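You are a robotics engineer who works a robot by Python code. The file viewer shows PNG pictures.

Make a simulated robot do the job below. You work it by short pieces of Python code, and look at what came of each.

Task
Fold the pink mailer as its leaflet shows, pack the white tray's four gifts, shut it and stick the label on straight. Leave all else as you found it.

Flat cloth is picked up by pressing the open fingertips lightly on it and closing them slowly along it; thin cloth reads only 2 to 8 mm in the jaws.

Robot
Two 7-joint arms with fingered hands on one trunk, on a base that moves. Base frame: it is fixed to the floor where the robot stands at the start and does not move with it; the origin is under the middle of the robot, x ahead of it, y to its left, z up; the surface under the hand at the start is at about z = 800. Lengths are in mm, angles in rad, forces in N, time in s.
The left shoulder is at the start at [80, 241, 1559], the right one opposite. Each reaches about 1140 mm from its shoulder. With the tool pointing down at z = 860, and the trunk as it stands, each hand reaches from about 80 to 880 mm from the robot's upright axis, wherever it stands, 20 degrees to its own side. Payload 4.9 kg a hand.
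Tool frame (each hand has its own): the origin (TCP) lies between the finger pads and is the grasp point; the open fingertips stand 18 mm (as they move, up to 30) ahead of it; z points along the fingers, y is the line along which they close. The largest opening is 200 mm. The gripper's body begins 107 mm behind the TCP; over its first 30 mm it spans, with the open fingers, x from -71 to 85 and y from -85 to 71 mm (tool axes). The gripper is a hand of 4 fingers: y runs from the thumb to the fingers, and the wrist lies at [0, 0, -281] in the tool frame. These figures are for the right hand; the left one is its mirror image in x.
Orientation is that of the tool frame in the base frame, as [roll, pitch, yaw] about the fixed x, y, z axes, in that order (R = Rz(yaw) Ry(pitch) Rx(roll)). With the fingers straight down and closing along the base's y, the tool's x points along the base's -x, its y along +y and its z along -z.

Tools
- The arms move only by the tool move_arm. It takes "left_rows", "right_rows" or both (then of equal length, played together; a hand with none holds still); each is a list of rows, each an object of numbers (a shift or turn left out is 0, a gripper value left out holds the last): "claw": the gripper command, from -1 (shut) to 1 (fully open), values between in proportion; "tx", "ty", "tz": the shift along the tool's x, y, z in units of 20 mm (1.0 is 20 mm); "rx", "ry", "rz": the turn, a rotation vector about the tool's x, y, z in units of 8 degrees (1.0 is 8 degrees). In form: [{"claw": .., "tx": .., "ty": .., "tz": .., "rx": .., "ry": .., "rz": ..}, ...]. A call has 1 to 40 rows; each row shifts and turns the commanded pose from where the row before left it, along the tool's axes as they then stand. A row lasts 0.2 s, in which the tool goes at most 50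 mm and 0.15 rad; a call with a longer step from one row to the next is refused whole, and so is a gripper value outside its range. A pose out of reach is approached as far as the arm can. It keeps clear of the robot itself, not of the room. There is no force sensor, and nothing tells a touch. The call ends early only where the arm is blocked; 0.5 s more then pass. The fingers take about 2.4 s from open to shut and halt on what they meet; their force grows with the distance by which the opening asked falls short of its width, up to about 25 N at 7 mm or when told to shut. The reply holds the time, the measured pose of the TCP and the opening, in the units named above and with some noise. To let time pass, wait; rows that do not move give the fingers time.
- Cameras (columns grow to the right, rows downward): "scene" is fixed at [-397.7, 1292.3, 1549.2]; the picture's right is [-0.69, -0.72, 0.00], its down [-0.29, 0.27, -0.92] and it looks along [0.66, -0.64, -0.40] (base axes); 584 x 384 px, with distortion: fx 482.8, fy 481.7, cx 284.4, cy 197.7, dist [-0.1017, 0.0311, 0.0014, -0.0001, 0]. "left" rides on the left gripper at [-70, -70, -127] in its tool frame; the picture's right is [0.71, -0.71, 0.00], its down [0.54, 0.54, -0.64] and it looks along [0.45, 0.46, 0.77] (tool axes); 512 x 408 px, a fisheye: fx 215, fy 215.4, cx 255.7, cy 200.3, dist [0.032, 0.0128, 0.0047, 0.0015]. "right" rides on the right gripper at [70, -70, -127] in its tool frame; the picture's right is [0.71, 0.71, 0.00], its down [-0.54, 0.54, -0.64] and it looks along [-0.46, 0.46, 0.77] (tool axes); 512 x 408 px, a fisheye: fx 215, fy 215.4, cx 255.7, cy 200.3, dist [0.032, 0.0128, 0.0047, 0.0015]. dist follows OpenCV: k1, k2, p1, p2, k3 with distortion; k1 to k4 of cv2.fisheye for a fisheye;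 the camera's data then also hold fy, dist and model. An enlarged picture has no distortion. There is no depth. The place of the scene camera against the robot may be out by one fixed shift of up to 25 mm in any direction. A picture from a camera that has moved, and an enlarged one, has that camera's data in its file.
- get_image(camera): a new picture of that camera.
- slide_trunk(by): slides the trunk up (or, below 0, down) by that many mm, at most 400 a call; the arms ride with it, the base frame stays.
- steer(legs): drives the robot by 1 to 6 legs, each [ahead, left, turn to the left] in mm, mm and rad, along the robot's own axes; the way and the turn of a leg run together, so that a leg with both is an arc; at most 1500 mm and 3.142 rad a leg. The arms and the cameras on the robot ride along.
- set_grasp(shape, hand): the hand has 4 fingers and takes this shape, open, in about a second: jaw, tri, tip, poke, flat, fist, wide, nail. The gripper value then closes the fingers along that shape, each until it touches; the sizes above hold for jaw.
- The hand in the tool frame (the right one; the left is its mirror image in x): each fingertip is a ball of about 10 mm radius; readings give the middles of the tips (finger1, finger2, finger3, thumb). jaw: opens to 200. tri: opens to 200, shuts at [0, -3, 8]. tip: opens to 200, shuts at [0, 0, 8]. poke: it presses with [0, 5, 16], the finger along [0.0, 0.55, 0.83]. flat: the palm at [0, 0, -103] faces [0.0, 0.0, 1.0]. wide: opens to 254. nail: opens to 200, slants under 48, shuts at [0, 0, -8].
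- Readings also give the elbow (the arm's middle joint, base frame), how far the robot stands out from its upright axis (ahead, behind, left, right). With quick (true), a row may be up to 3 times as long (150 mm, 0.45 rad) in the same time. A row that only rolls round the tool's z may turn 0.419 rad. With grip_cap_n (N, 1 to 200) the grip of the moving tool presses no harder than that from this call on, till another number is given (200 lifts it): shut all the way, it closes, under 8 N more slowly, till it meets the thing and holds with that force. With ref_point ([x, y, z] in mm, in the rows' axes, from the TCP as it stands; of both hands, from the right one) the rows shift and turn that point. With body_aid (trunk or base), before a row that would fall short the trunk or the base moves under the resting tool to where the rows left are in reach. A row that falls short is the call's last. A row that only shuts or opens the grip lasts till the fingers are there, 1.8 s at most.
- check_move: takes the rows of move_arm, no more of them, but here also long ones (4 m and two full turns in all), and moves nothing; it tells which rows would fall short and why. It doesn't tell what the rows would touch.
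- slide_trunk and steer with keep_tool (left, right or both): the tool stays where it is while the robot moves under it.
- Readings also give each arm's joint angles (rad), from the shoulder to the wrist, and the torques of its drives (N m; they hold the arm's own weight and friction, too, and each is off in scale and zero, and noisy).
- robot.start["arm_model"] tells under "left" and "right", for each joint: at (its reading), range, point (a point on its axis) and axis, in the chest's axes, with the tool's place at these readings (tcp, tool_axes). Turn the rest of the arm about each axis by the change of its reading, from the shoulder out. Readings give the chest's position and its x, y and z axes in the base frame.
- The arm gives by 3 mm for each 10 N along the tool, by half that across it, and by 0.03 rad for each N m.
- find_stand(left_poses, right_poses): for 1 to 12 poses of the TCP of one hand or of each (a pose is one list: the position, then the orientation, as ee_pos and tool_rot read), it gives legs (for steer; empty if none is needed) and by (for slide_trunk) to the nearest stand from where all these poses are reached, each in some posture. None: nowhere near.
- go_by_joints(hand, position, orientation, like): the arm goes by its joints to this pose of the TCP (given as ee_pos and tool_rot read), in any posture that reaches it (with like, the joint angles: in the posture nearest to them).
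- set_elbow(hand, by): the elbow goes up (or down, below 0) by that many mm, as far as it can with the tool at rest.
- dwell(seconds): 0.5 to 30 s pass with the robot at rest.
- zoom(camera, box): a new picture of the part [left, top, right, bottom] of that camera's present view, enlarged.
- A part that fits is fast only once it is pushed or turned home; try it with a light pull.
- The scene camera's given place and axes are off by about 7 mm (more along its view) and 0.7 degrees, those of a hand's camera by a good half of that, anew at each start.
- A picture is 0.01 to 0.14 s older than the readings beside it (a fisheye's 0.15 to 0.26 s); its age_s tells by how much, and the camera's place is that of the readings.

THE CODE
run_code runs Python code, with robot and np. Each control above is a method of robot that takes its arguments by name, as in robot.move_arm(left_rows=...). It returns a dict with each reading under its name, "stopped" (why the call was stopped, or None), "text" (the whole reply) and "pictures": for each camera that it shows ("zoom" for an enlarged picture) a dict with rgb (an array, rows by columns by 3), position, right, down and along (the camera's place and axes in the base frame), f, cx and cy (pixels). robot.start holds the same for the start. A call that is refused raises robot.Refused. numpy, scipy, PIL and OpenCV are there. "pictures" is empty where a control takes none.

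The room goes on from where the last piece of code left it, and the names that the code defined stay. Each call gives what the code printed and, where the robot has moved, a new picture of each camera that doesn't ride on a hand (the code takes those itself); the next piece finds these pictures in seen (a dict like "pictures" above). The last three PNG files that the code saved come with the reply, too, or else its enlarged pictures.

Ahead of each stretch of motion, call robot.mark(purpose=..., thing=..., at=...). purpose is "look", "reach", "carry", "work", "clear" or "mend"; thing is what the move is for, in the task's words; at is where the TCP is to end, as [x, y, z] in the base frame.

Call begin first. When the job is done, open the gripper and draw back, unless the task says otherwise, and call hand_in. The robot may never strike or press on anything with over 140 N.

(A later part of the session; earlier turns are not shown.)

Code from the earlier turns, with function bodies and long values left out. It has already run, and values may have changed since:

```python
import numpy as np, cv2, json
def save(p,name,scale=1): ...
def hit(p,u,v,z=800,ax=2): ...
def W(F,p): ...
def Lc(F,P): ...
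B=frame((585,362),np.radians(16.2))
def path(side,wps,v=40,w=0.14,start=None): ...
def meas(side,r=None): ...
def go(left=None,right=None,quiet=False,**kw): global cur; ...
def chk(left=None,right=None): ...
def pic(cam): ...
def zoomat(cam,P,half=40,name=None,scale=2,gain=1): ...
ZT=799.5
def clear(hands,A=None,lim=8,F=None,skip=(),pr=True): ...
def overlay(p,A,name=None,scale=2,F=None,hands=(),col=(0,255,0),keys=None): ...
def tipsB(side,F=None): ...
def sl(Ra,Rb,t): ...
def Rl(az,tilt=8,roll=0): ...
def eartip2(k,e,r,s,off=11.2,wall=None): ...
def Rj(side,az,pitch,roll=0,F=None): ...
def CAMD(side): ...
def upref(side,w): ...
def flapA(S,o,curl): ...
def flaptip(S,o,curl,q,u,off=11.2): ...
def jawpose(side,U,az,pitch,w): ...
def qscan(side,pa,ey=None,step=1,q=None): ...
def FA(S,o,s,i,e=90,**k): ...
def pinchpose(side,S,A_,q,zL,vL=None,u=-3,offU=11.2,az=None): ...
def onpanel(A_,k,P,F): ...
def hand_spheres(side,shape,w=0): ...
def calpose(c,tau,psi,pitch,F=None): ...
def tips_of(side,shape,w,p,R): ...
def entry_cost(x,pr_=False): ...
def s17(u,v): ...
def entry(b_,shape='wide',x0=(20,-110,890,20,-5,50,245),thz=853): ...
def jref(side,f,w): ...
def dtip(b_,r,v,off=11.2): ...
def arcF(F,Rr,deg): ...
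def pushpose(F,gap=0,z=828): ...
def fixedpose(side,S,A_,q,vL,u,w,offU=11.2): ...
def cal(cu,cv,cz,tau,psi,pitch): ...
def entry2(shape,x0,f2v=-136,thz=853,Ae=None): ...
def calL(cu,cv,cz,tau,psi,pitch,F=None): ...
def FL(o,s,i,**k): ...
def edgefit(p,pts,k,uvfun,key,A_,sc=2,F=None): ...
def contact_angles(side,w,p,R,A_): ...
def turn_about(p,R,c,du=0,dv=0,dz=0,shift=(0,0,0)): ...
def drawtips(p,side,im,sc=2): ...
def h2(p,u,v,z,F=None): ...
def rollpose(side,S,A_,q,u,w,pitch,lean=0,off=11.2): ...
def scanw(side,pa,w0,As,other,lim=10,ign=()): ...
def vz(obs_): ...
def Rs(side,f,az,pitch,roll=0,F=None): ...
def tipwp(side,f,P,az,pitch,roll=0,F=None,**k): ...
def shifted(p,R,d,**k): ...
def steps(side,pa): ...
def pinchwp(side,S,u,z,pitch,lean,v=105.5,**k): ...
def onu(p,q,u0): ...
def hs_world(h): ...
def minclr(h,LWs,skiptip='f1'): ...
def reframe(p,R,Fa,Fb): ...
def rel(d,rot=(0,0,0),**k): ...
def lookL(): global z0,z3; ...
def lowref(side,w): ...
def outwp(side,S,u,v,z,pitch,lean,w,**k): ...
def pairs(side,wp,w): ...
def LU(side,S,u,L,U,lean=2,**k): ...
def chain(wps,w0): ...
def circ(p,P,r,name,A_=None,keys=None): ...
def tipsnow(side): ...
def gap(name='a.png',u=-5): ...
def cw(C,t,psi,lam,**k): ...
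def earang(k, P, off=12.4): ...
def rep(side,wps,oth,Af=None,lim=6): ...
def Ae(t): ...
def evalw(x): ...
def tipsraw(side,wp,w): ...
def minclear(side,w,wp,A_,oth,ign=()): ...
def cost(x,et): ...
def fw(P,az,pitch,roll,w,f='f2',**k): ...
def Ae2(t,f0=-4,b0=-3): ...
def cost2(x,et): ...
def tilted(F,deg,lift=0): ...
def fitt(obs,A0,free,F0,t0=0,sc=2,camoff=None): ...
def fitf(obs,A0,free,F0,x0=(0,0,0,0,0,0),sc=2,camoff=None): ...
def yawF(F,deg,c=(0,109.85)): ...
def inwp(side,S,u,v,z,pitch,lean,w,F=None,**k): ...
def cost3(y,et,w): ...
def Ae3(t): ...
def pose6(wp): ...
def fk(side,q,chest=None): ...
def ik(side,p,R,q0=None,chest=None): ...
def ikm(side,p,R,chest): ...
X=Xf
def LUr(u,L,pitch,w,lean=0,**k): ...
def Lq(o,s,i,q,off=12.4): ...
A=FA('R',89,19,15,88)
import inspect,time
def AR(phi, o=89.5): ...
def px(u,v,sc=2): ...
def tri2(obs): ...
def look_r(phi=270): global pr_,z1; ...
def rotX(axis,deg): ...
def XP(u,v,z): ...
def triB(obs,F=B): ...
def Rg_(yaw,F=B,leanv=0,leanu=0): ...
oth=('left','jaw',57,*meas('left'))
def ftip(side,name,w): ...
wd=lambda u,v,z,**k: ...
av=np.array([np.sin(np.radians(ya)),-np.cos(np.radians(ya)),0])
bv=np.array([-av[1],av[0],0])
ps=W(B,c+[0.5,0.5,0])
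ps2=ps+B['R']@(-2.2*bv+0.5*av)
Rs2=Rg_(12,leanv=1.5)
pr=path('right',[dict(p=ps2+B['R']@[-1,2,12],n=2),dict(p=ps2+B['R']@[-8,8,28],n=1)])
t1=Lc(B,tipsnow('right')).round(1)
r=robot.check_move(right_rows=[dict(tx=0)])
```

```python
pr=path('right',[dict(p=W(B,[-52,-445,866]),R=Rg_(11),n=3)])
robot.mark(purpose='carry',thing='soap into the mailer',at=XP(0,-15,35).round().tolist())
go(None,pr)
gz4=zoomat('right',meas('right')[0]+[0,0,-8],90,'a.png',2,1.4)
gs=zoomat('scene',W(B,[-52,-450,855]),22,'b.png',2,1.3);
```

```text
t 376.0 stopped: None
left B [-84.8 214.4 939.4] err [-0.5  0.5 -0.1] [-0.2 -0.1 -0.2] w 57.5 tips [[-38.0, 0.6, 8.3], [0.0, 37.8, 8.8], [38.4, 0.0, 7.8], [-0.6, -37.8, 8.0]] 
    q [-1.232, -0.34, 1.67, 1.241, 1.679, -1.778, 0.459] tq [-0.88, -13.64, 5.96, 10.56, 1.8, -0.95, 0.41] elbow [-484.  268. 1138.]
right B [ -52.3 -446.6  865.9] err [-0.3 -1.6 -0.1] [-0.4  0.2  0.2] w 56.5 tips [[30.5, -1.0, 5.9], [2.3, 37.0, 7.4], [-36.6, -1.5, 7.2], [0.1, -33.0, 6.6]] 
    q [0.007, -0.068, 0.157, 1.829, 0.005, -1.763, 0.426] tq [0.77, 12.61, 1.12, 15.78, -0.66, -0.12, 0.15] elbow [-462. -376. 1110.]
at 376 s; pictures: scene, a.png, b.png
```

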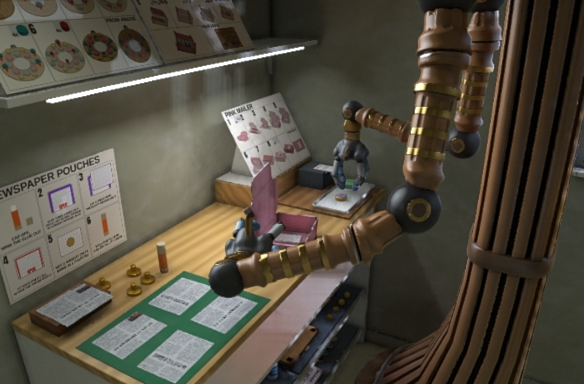

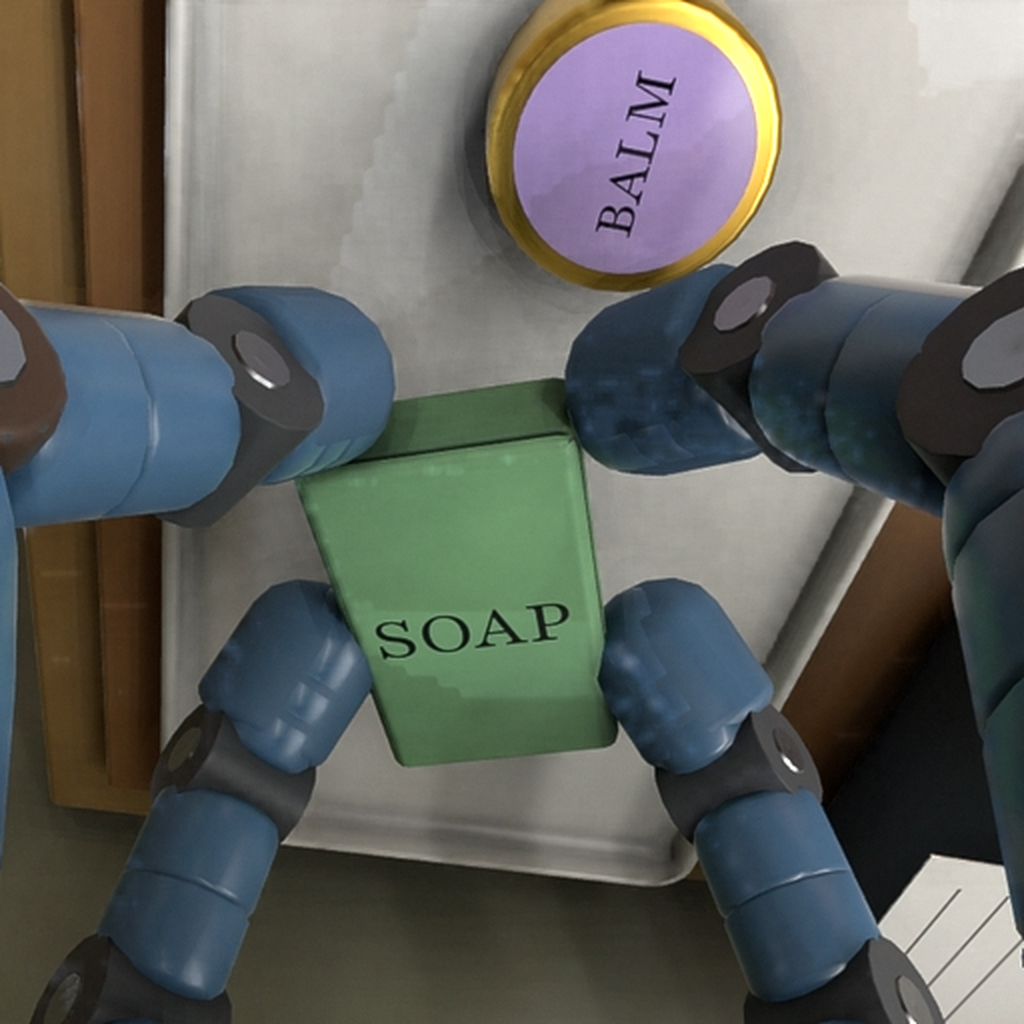

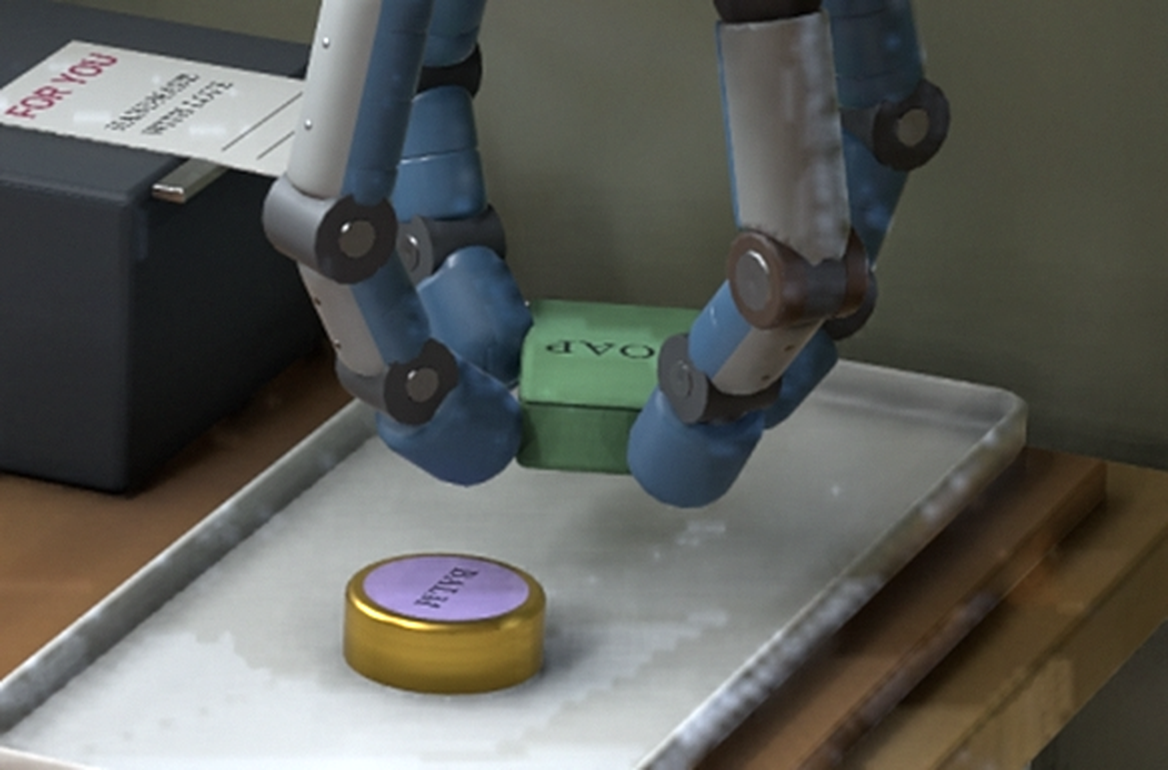

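```python
T_,R_=meas('right')
Q=np.array([hit(gz4,*px(*q),T_[2]-4) for q in [(298,480),(576,435),(617,742),(402,768)]]); print(Lc(B,Q).round(1), np.linalg.norm(Q[0]-Q[1]),np.linalg.norm(Q[2]-Q[3]),np.linalg.norm(Q[0]-Q[3]))
off=(Q.mean(0)-T_)@R_; axs=((Q[2]+Q[3]-Q[0]-Q[1])@R_); axs/=np.linalg.norm(axs); print(off,axs)
print('soap bottom (scene)',triB([(gs,(518,466)),(gz4,(563,378))]),triB([(gs,(521,400)),(gz4,(574,435))]),Lc(B,T_))
lz=zoomat('left',XP(0,0,20),50,'c.png',2,1.4)
print('block',[(Lc(X,hit(lz,*px(*q),ZT+15.3))-[0,0,ZT]).round(1) for q in [(272,403),(672,398),(697,541),(267,548)]],'pins',[(Lc(X,hit(lz,*px(*q),ZT+16.3))-[0,0,ZT]).round(1) for q in [(357,607),(720,604)]])
for yaw in (80,85,90):
    Rp=Rg_(yaw,X); print(yaw,(X['R'].T@Rp@axs).round(2),(X['R'].T@Rp@off).round(1))
```

```text
[[ -84.2 -440.4  861.9]
 [ -46.5 -425.   861.9]
 [ -22.6 -485.4  861.9]
 [ -59.4 -500.2  861.9]] 40.78049409800973 39.611673498374714 64.74066596110907
[-13.94738871   8.24737495   4.10261987] [-0.56070348  0.8280049   0.00441571]
soap bottom (scene) (array([ -47.8, -423.7,  848.4]), [0.1, 0.1]) (array([ -47.3, -424.1,  863.8]), [0.2, 0.2]) [ -52.2588062  -446.55115852  865.9       ]
block [array([ 49. , -57. ,  15.3]), array([-35.8, -58.8,  15.3]), array([-37.2,  -9.2,  15.3]), array([47.1, -7. , 15.3])] pins [array([28.8, 12.4, 16.3]), array([-39.9,  11.6,  16.3])]
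80 [ 1.    0.02 -0.  ] [14.8 -6.7 -4.1]
85 [ 0.99  0.1  -0.  ] [15.3 -5.4 -4.1]
90 [ 0.98  0.19 -0.  ] [15.7 -4.  -4.1]
at 376 s; pictures: c.png
```

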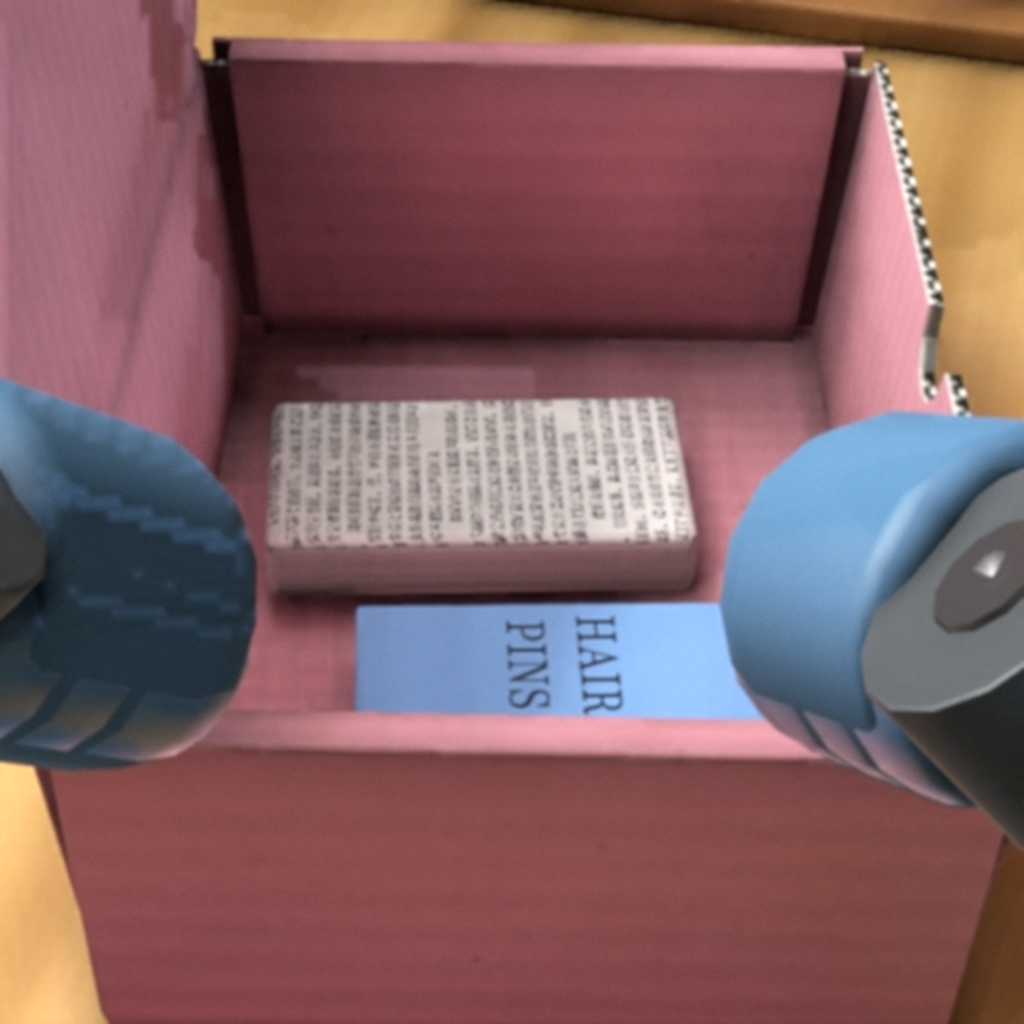

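```python
Rp=Rg_(84,X)
pr=path('right',[dict(p=W(B,[-52,-400,895]),R=Rg_(22),n=2),dict(p=XP(-35,-150,120),R=Rg_(70),n=6),dict(p=XP(-10,-42,105),R=Rg_(80,X),n=4),dict(p=XP(-4,-24,85),R=Rp,n=1),dict(p=XP(-3,-24,50),n=2),dict(p=XP(-3,-24,36),n=2)])
print(steps('right',pr))
scanw('right',pr,58,A,oth,lim=8)
print(clear([('right','jaw',70,*pr[-1][:2])],A,lim=6,F=X,pr=False))
chk(None,pr)
```

```text
[(27, np.float64(5.5)), (27, np.float64(5.5)), (42, np.float64(8.0)), (42, np.float64(8.0)), (42, np.float64(8.0)), (42, np.float64(8.0)), (42, np.float64(8.0)), (42, np.float64(8.0)), (28, np.float64(6.4)), (28, np.float64(6.4)), (28, np.float64(6.4)), (28, np.float64(6.4)), (28, np.float64(4.0)), (18, np.float64(0.0)), (18, np.float64(0.0)), (7, np.float64(0.0)), (7, np.float64(0.0))]
0 58 []
1 58 []
2 58 []
3 58 []
4 58 []
5 58 []
6 58 []
7 58 []
8 58 []
9 58 []
10 58 []
11 58 []
12 58 [(6.7, 'r:f2.prox', 'lid'), (7.3, 'r:palm', 't')]
13 58 [(5.3, 'r:f2.prox', 'lid'), (5.9, 'r:palm', 't')]
14 58 [(3.8, 'r:f2.prox', 'lid')]
15 58 [(3.5, 'r:f2.prox', 'lid'), (7.0, 'r:th.mid', 'f')]
16 58 [(3.1, 'r:f2.prox', 'lid'), (3.7, 'r:th.mid', 'f')]
[(0.2, 'r:f2.prox', 'lid'), (0.8, 'r:th.mid', 'f')]
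every row is in reach
right fingertips at the last pose, as now bent (base frame): [[531.0, 343.0, 828.0], [570.0, 370.0, 827.0], [595.0, 320.0, 827.0], [550.0, 303.0, 828.0]]
at 376 s; pictures: scene
```

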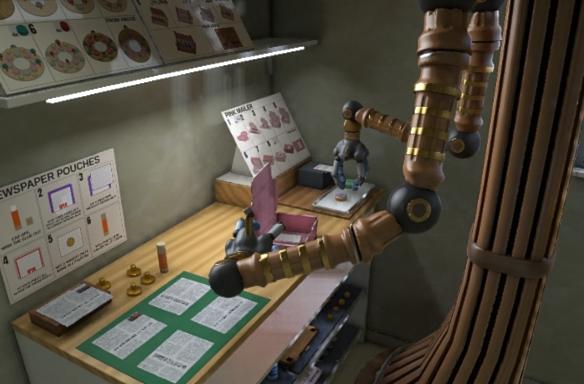

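```python
Rp=Rg_(86,X)
pr=path('right',[dict(p=W(B,[-52,-400,895]),R=Rg_(22),n=2),dict(p=XP(-35,-150,120),R=Rg_(70),n=6),dict(p=XP(-10,-42,105),R=Rg_(82,X),n=4),dict(p=XP(-4,-24,85),R=Rp,n=1),dict(p=XP(-3,-24,50),n=2),dict(p=XP(-3,-24,36),n=2)])
robot.mark(purpose='carry',thing='soap into the mailer',at=pr[-1][0].round().tolist())
go(None,pr)
print(tipsB('right')-[0,0,ZT])
pr_=pic('right'); overlay(pr_,A,'a.png',F=X,keys=['sR','iR','f','b','base','sL','iL'])
zoomat('left',XP(0,-10,30),45,'b.png',2,1.4);
```

```text
t 379.9 stopped: None
left B [-85.  214.4 939.4] err [-0.7  0.5 -0.1] [-0.2 -0.1 -0.2] w 57.5 tips [[-38.0, 0.6, 8.3], [0.0, 37.8, 8.8], [38.4, 0.0, 7.8], [-0.6, -37.8, 8.0]] 
    q [-1.227, -0.337, 1.667, 1.246, 1.676, -1.778, 0.461] tq [-1.33, -14.1, 5.82, 10.26, 1.93, -0.87, 0.39] elbow [-485.  267. 1140.]
right B [-30.3 -20.1 835.8] err [ 1.4 -0.5  0.3] [ 0.  -0.   0.2] w 55.8 tips [[32.3, -0.5, 7.2], [3.9, 37.7, 6.3], [-35.5, -2.2, 6.9], [0.1, -33.0, 6.6]] 
    q [-0.473, 0.246, -0.253, 1.393, 0.059, -1.627, -0.272] tq [1.26, 19.75, 1.97, 13.47, -0.87, -0.07, 0.2] elbow [-347. -293. 1132.]
[[-23.5  -0.9  29.1]
 [ 24.    2.9  30. ]
 [ 19.9 -53.   29.4]
 [-26.7 -46.5  29.7]]
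at 380 s; pictures: scene, a.png, b.png
```

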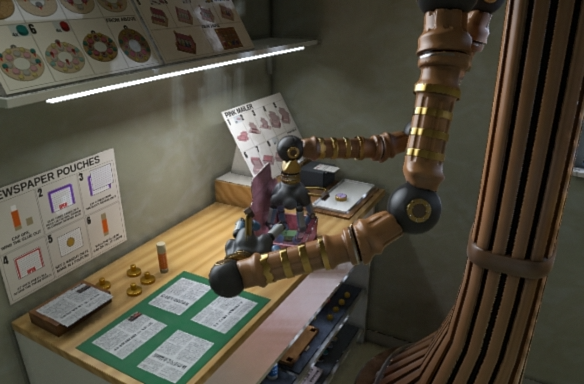

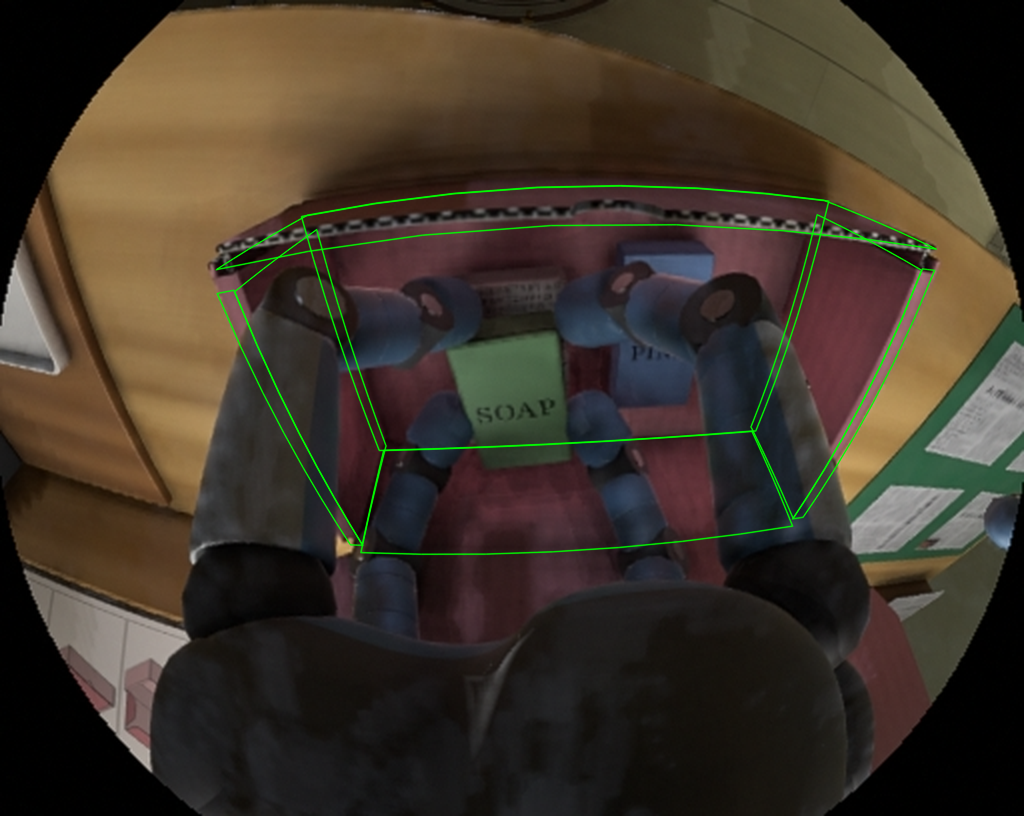

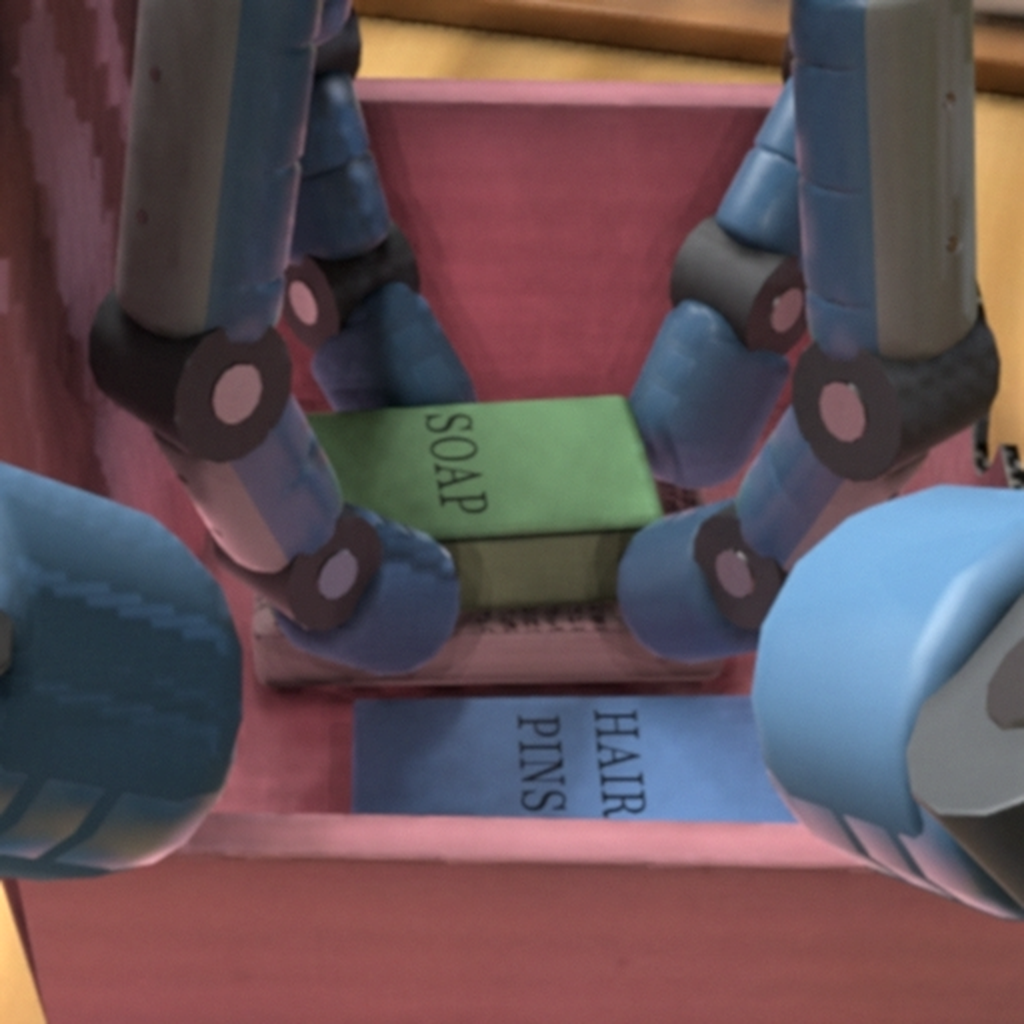

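```python
pr=path('right',[dict(p=XP(-3,-24,33.8),n=1),dict(p=XP(-3,-24,35.5),n=1,g=70),dict(n=2),dict(p=XP(-3,-24,60),n=1),dict(p=XP(-6,-30,100),n=1)])
robot.mark(purpose='clear',thing='soap',at=pr[-1][0].round().tolist())
pbm=W(B,[-43.5,-397,833.3]); Rbm=Rg_(90)
pr2=path('right',[dict(p=XP(-30,-160,118),R=Rg_(98),n=3),dict(p=pbm+B['R']@[0,25,65],R=Rbm,n=5),dict(p=pbm+[0,0,27],n=2)],start=pr[-1][:2])
print(steps('right',pr+pr2))
bad=[x for a in pr2 for x in clear([('right','jaw',70,a[0],a[1])],A,lim=10,F=X,pr=False)]; print(bad)
if not [x for x in bad if x[0]<5]:
    go(None,pr,quiet=True)
    robot.mark(purpose='reach',thing='balm tin',at=pbm.round().tolist())
    go(None,pr2)
    print(tipsB('right',B))
    g3=pic('right'); save(g3,'a.png',2)
    zoomat('left',XP(0,0,20),50,'c.png',2,1.4);
```

```text
[(2, np.float64(0.0)), (2, np.float64(0.0)), (0, np.float64(0.0)), (0, np.float64(0.0)), (24, np.float64(0.0)), (41, np.float64(0.0)), (44, np.float64(1.3)), (44, np.float64(1.3)), (44, np.float64(1.3)), (43, np.float64(1.6)), (43, np.float64(1.6)), (43, np.float64(1.6)), (43, np.float64(1.6)), (43, np.float64(1.6)), (23, np.float64(0.0)), (23, np.float64(0.0))]
[]
t 384.1 stopped: None
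left B [-84.7 214.5 939.4] err [-0.5  0.6 -0.1] [-0.2 -0.1 -0.2] w 57.5 tips [[-38.0, 0.6, 8.3], [0.0, 37.8, 8.8], [38.4, 0.0, 7.8], [-0.6, -37.8, 8.0]] 
    q [-1.23, -0.34, 1.67, 1.243, 1.677, -1.778, 0.459] tq [-0.96, -13.24, 6.08, 10.18, 1.94, -0.94, 0.32] elbow [-485.  269. 1138.]
right B [ -42.7 -399.7  860.7] err [ 0.8 -2.7  0.4] [-0.2  0.   0.1] w 70.0 tips [[44.7, 0.1, 8.0], [-0.1, 45.9, 7.2], [-44.4, 0.2, 7.6], [0.2, -45.0, 8.8]] 
    q [-0.028, -0.056, 0.086, 1.806, 0.003, -1.749, -0.846] tq [0.45, 12.95, 0.99, 15.25, -0.76, -0.09, 0.18] elbow [-456. -373. 1109.]
[[ -74.3 -368.1  852.6]
 [ -10.2 -367.2  853.4]
 [ -11.1 -430.9  853.2]
 [ -74.6 -431.4  852. ]]
at 384 s; pictures: scene, a.png, c.png
```

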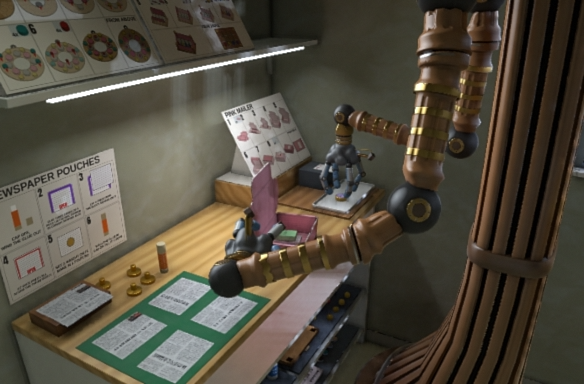

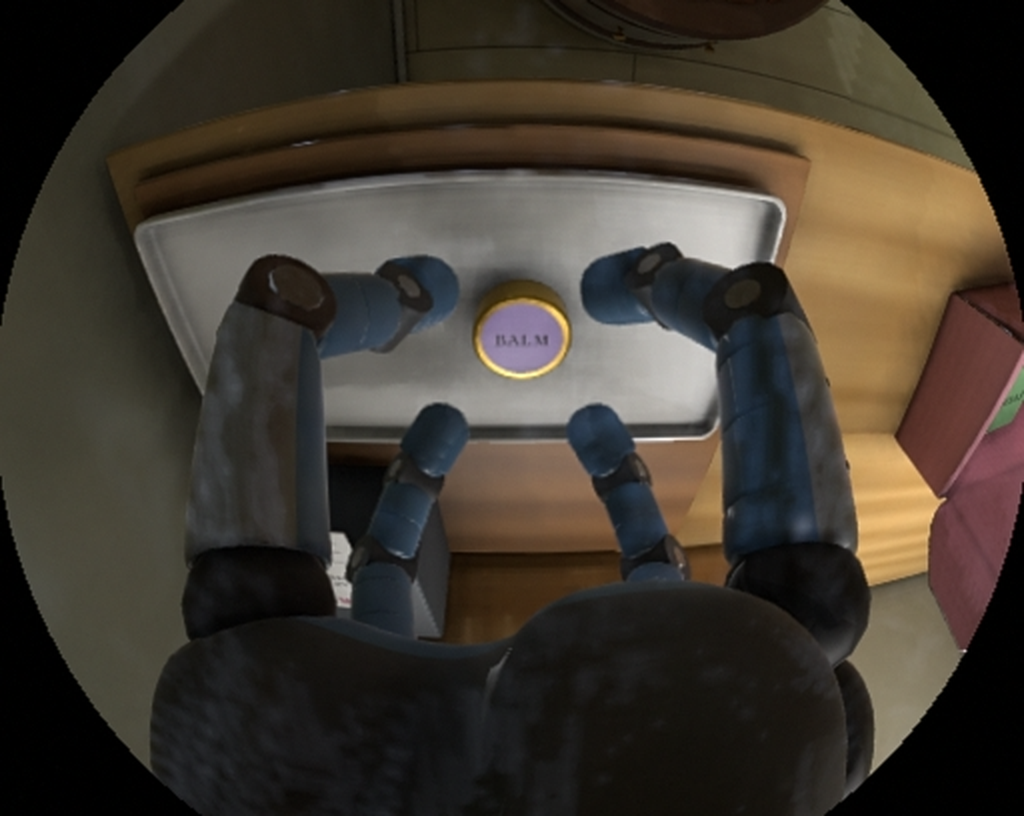

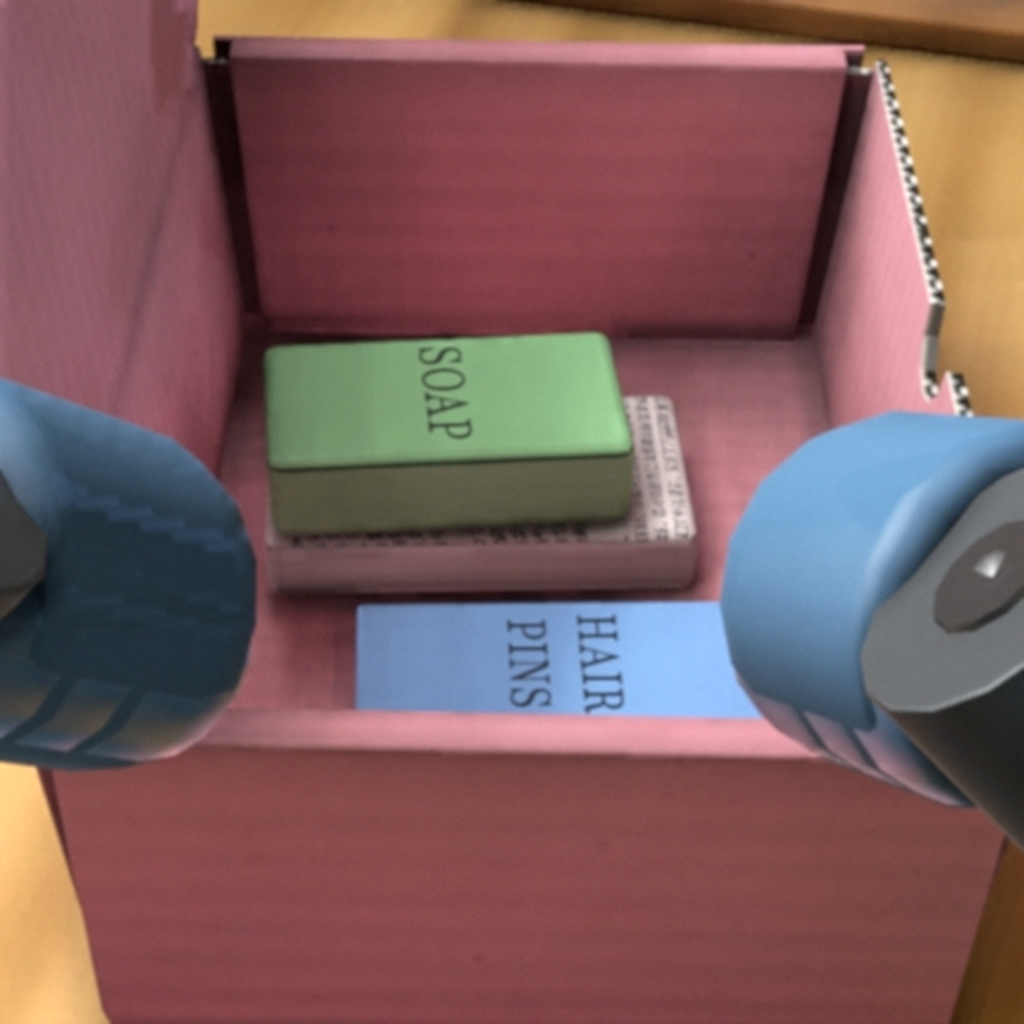

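```python
cb=Lc(B,hit(g3,*px(522,338),830)); print(cb)
pbm=W(B,[cb[0]-0.5,cb[1]+1.5,833.5])
pr=path('right',[dict(p=pbm,n=2),dict(n=4,g=0)])
robot.mark(purpose='reach',thing='balm tin',at=pbm.round().tolist())
go(None,pr,grip_cap_n=10)
print(tipsB('right',B))
pr=path('right',[dict(p=pbm+[0,0,12],n=1),dict(p=pbm+B['R']@[0,10,40],n=1)])
robot.mark(purpose='carry',thing='balm tin into the mailer',at=XP(-3,32,35).round().tolist())
go(None,pr)
gz4=zoomat('right',meas('right')[0]+[0,0,-8],90,'a.png',2,1.4)
gs=zoomat('scene',W(B,[-43,-390,860]),22,'b.png',2,1.3);
```

```text
[ -42.71283039 -398.65177158  830.        ]
t 386.9 stopped: None
left B [-84.8 214.6 939.4] err [-0.5  0.7 -0.1] [-0.2 -0.1 -0.2] w 57.5 tips [[-38.0, 0.6, 8.3], [0.0, 37.8, 8.8], [38.4, 0.0, 7.8], [-0.6, -37.8, 8.0]] 
    q [-1.23, -0.34, 1.67, 1.243, 1.679, -1.778, 0.459] tq [-1.09, -13.6, 6.01, 10.48, 1.92, -0.88, 0.44] elbow [-485.  269. 1138.]
right B [ -42.6 -398.5  834.5] err [ 0.6 -1.4  1. ] [-0.3  0.   0.2] w 38.1 tips [[28.5, -0.2, 7.7], [-0.3, 30.6, 7.2], [-27.4, -0.1, 8.4], [0.8, -27.0, 7.8]] 
    q [-0.028, -0.059, 0.082, 1.744, 0.002, -1.682, -0.843] tq [0.79, 13.16, 1.01, 15.02, -0.72, -0.17, 0.18] elbow [-459. -375. 1109.]
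[[ -63.  -378.7  826.7]
 [ -20.8 -377.1  827.2]
 [ -23.2 -418.   826.2]
 [ -62.2 -417.2  826.8]]
t 387.8 stopped: None
left B [-84.7 214.8 939.2] err [-0.5  0.9 -0.3] [-0.1  0.2 -0.1] w 57.5 tips [[-38.0, 0.6, 8.3], [0.0, 37.8, 8.8], [38.4, 0.0, 7.8], [-0.6, -37.8, 8.0]] 
    q [-1.232, -0.34, 1.67, 1.241, 1.679, -1.778, 0.459] tq [-0.13, -13.17, 5.77, 10.71, 1.8, -0.84, 0.41] elbow [-485.  269. 1138.]
right B [ -43.8 -387.   873.6] err [-0.6  0.1  0.1] [-0.4 -0.1  0.1] w 38.1 tips [[28.5, -0.2, 7.7], [-0.3, 30.6, 7.2], [-27.4, -0.1, 8.4], [0.8, -27.0, 7.8]] 
    q [-0.04, -0.061, 0.07, 1.841, 0.0, -1.777, -0.82] tq [1.08, 13.3, 1.42, 15.0, -0.58, -0.3, 0.08] elbow [-462. -372. 1109.]
at 388 s; pictures: scene, a.png, b.png
```

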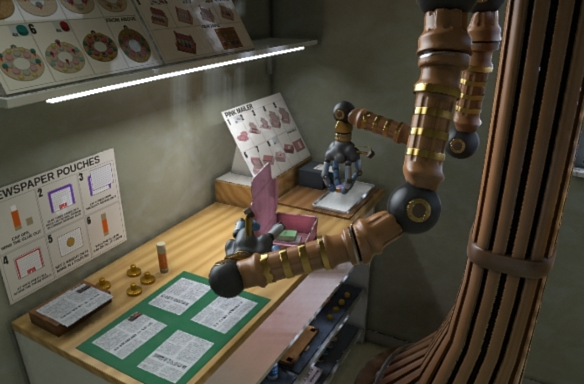

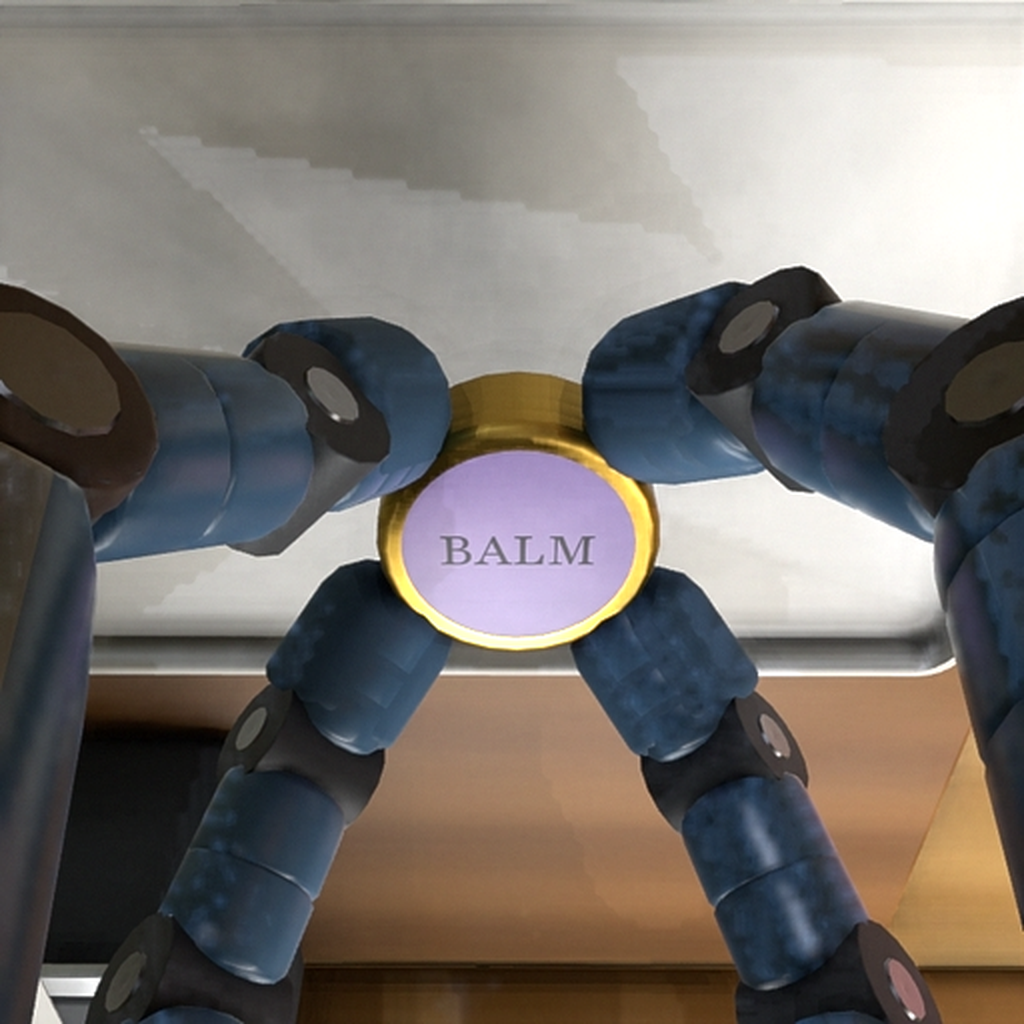

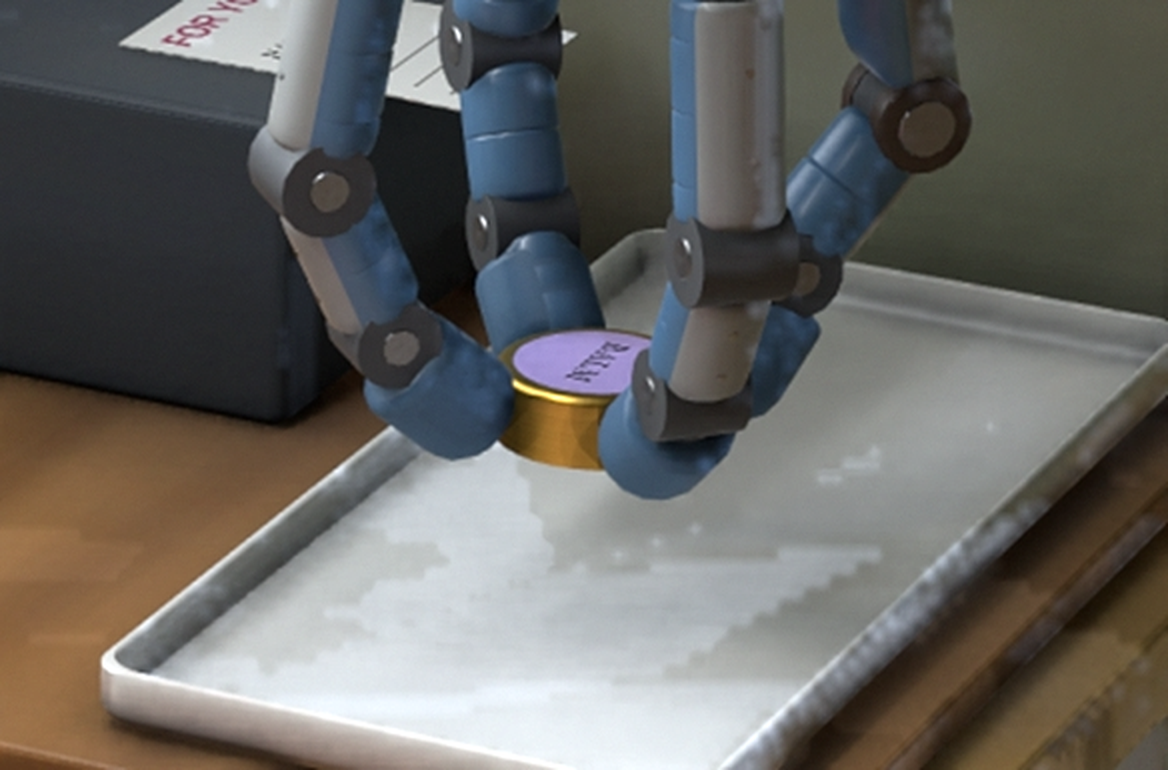

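```python
Rp=Rg_(90,X)
pr=path('right',[dict(p=W(B,[-45,-345,900]),R=Rg_(92),n=2),dict(p=XP(-28,-140,120),R=Rg_(101),n=5),dict(p=XP(-8,18,105),R=Rp,n=4),dict(p=XP(-4,32,85),n=1),dict(p=XP(-4,32,50),n=2),dict(p=XP(-4,32,36.5),n=2)])
print(steps('right',pr))
bad=[x for a in pr for x in clear([('right','jaw',40,a[0],a[1]),oth],A,lim=6,F=X,pr=False) if not x[1].startswith('l:')]; print(bad)
print(clear([('right','jaw',56,*pr[-1][:2])],A,lim=6,F=X,pr=False))
if not [x for x in bad if x[0]<2]:
    robot.mark(purpose='carry',thing='balm tin into the mailer',at=pr[-1][0].round().tolist())
    go(None,pr)
    print(tipsB('right')-[0,0,ZT])
    pr_=pic('right'); overlay(pr_,A,'a.png',F=X,keys=['sR','iR','f','b','base','sL','iL'])
    zoomat('left',XP(0,10,35),45,'b.png',2,1.4);
```

```text
[(25, np.float64(1.0)), (25, np.float64(1.0)), (42, np.float64(1.8)), (42, np.float64(1.8)), (42, np.float64(1.8)), (42, np.float64(1.8)), (42, np.float64(1.8)), (40, np.float64(1.2)), (40, np.float64(1.2)), (40, np.float64(1.2)), (40, np.float64(1.2)), (25, np.float64(0.0)), (18, np.float64(0.0)), (18, np.float64(0.0)), (7, np.float64(0.0)), (7, np.float64(0.0))]
[(5.2, 'r:palm', 'lid'), (4.9, 'r:palm', 'lid'), (4.5, 'r:palm', 'lid')]
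[(4.5, 'r:palm', 'lid')]
t 391.2 stopped: None
left B [-85.  214.4 939.5] err [-0.8  0.6  0. ] [-0.2  0.  -0.2] w 57.5 tips [[-38.0, 0.6, 8.3], [0.0, 37.8, 8.8], [38.4, 0.0, 7.8], [-0.6, -37.8, 8.0]] 
    q [-1.225, -0.337, 1.667, 1.246, 1.674, -1.78, 0.461] tq [-1.1, -14.19, 6.35, 10.53, 2.01, -0.81, 0.38] elbow [-486.  269. 1137.]
right B [-46.9  33.  836.9] err [ 1.1 -1.   0.9] [-0.1 -0.1  0.2] w 38.1 tips [[28.5, -0.2, 7.7], [-0.3, 30.6, 7.2], [-27.4, -0.1, 8.4], [0.8, -27.0, 7.8]] 
    q [-0.527, 0.307, -0.319, 1.316, 0.096, -1.607, -0.23] tq [1.41, 19.48, 2.29, 10.88, -0.74, -0.28, 0.17] elbow [-327. -273. 1146.]
[[-23.6  50.7  29.6]
 [ 18.5  52.2  30.2]
 [ 16.1  11.4  29.1]
 [-22.8  12.1  29.6]]
at 391 s; pictures: scene, a.png, b.png
```

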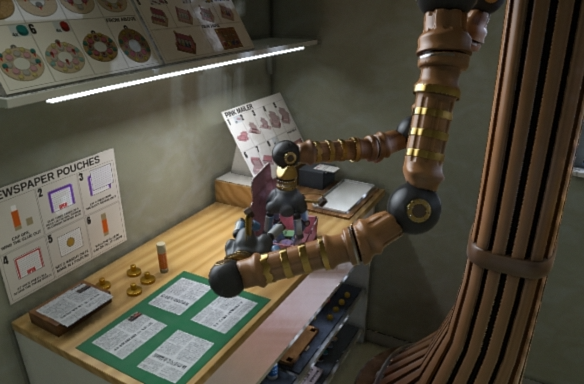

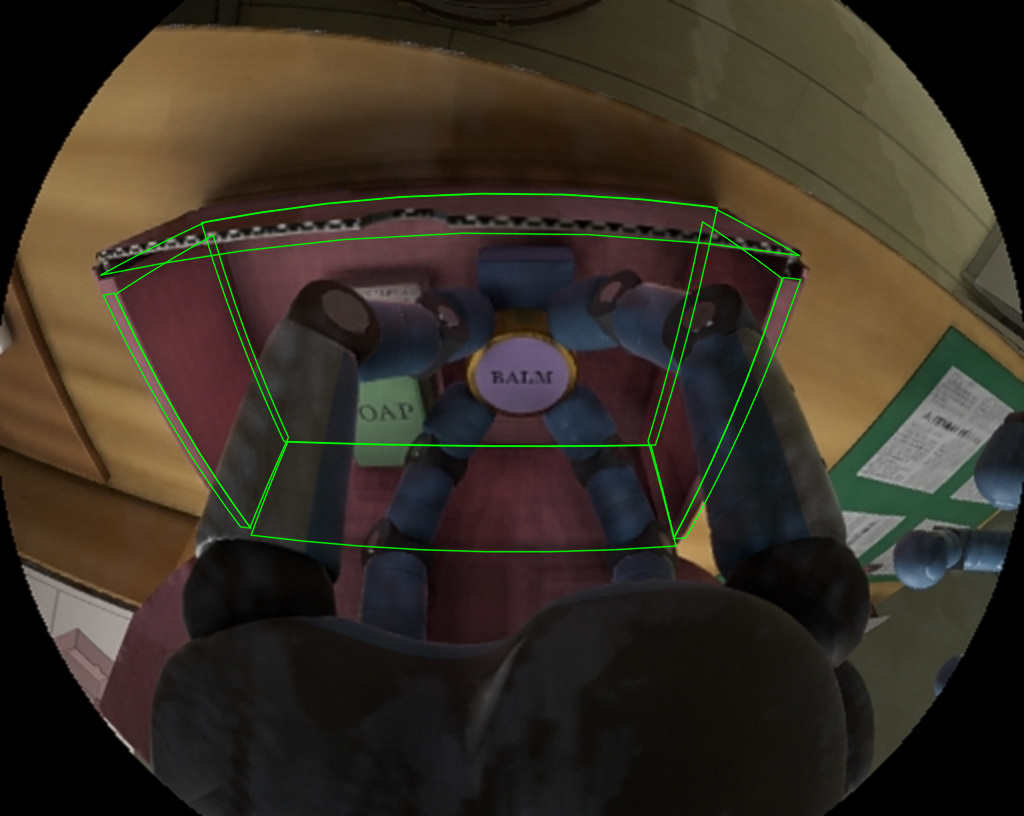

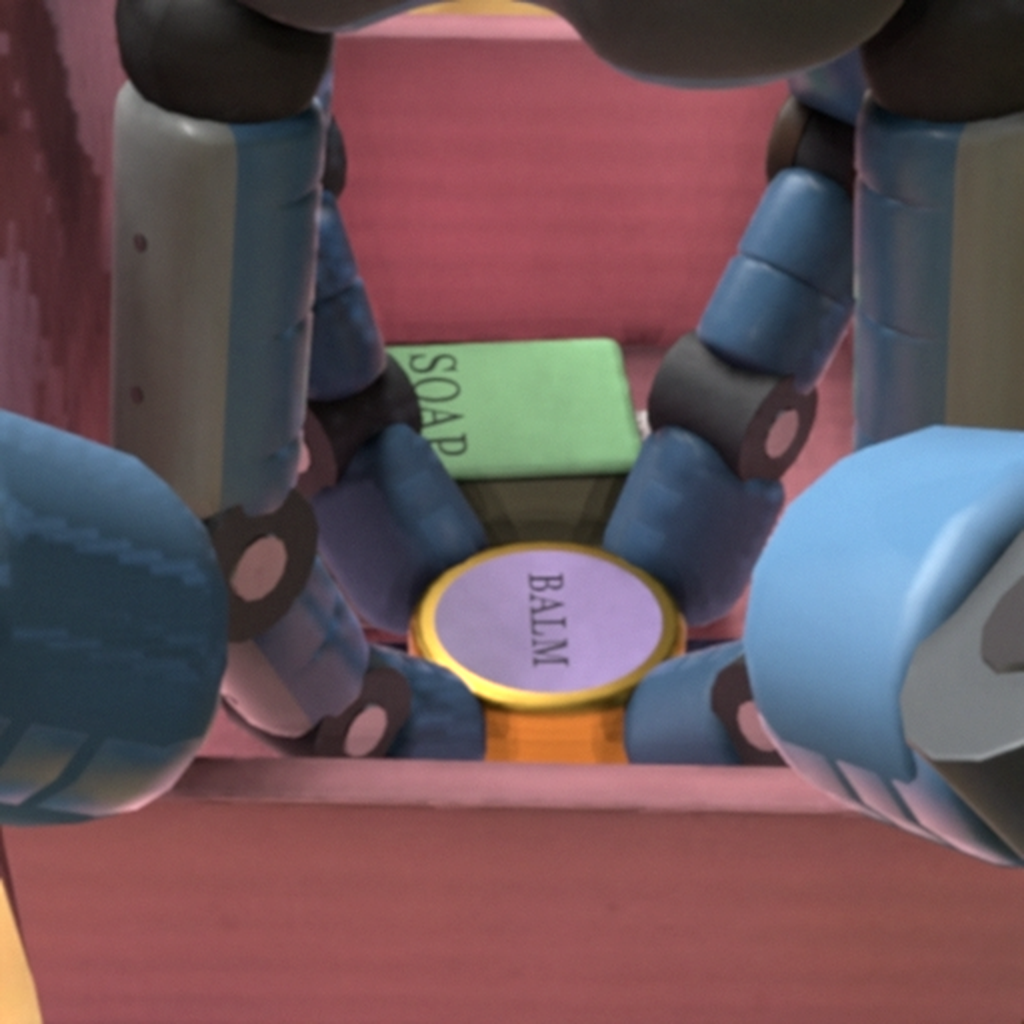

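```python
pr=path('right',[dict(p=XP(-4,32,35.8),n=1,g=56),dict(n=2),dict(p=XP(-4,32,60),n=1),dict(p=XP(-5,15,90),n=1,g=64)])
pr2=path('right',[dict(p=XP(-4,-60,100),R=Rg_(90,X,leanv=0),n=2),dict(p=XP(-3,-76.5,92),n=1),dict(p=XP(-3,-76.5,75.5),n=2)],start=pr[-1][:2])
print(steps('right',pr+pr2))
scanw('right',pr+pr2,56,A,oth,lim=8)
robot.mark(purpose='clear',thing='balm tin',at=pr[-1][0].round().tolist())
go(None,pr,quiet=True,grip_cap_n=200)
robot.mark(purpose='reach',thing='mailer (hold it down by its right wall)',at=pr2[-1][0].round().tolist())
go(None,pr2)
print(tipsB('right')-[0,0,ZT])
pr_=pic('right'); overlay(pr_,A,'a.png',F=X,keys=['sR','iR','f','b','base','sL','iL','lid','dL'])
pl_=pic('left'); overlay(pl_,A,'b.png',F=X,keys=['sR','f','b','sL','oL','lid','dL','t'])
zs=zoomat('scene',XP(40,40,120),55,'c.png',2,1.2);
```

```text
[(1, np.float64(0.0)), (0, np.float64(0.0)), (0, np.float64(0.0)), (24, np.float64(0.0)), (34, np.float64(0.0)), (38, np.float64(0.0)), (38, np.float64(0.0)), (18, np.float64(0.0)), (8, np.float64(0.0)), (8, np.float64(0.0))]
0 56 [(4.5, 'r:palm', 'lid'), (7.1, 'r:f1.mid', 'f')]
1 56 [(4.5, 'r:palm', 'lid'), (7.1, 'r:f1.mid', 'f')]
2 56 [(4.5, 'r:palm', 'lid'), (7.1, 'r:f1.mid', 'f')]
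3 56 [(5.8, 'r:palm', 'lid'), (6.3, 'r:palm', 't')]
4 64 []
5 64 []
6 64 [(7.9, 'r:palm', 't')]
7 64 [(6.4, 'r:palm', 't')]
8 64 [(0.1, 'r:f3.tip', 'sR'), (0.4, 'r:th.tip', 'oR'), (0.8, 'r:f3.tip', 'iR'), (3.0, 'r:th.tip', 'eFR'), (4.3, 'r:f3.tip', 'eBR'), (6.0, 'r:palm', 't')]
9 64 [(-8.1, 'r:f3.tip', 'sR'), (-7.2, 'r:th.tip', 'oR'), (-6.3, 'r:f3.tip', 'iR'), (-5.2, 'r:th.tip', 'eFR'), (-3.2, 'r:f3.tip', 'eBR'), (5.6, 'r:palm', 't')]
t 395.1 stopped: None
left B [-85.5 214.3 939.3] err [-1.3  0.4 -0.2] [-0.3 -0.  -0.2] w 57.5 tips [[-38.0, 0.6, 8.3], [0.0, 37.8, 8.8], [38.4, 0.0, 7.8], [-0.6, -37.8, 8.0]] 
    q [-1.234, -0.34, 1.67, 1.241, 1.677, -1.777, 0.459] tq [-1.12, -14.19, 6.11, 10.27, 1.97, -0.79, 0.43] elbow [-484.  268. 1138.]
right B [-16.9 -70.2 883.8] err [ 0.5 -0.   8.8] [-1.2 -0.1 -0.1] w 66.3 tips [[42.4, 0.3, 8.2], [0.2, 41.1, 7.7], [-41.1, 0.4, 7.1], [0.7, -41.0, 6.8]] 
    q [-0.368, 0.22, -0.271, 1.541, 0.042, -1.761, -0.422] tq [0.74, 13.76, 2.18, 7.17, -0.65, 1.4, -0.01] elbow [-348. -314. 1131.]
[[ -32.3  -46.6   75.6]
 [  26.4  -47.7   75.9]
 [  26.7 -105.6   77.7]
 [ -32.1 -105.2   78.2]]
at 395 s; pictures: scene, a.png, b.png, c.png
```

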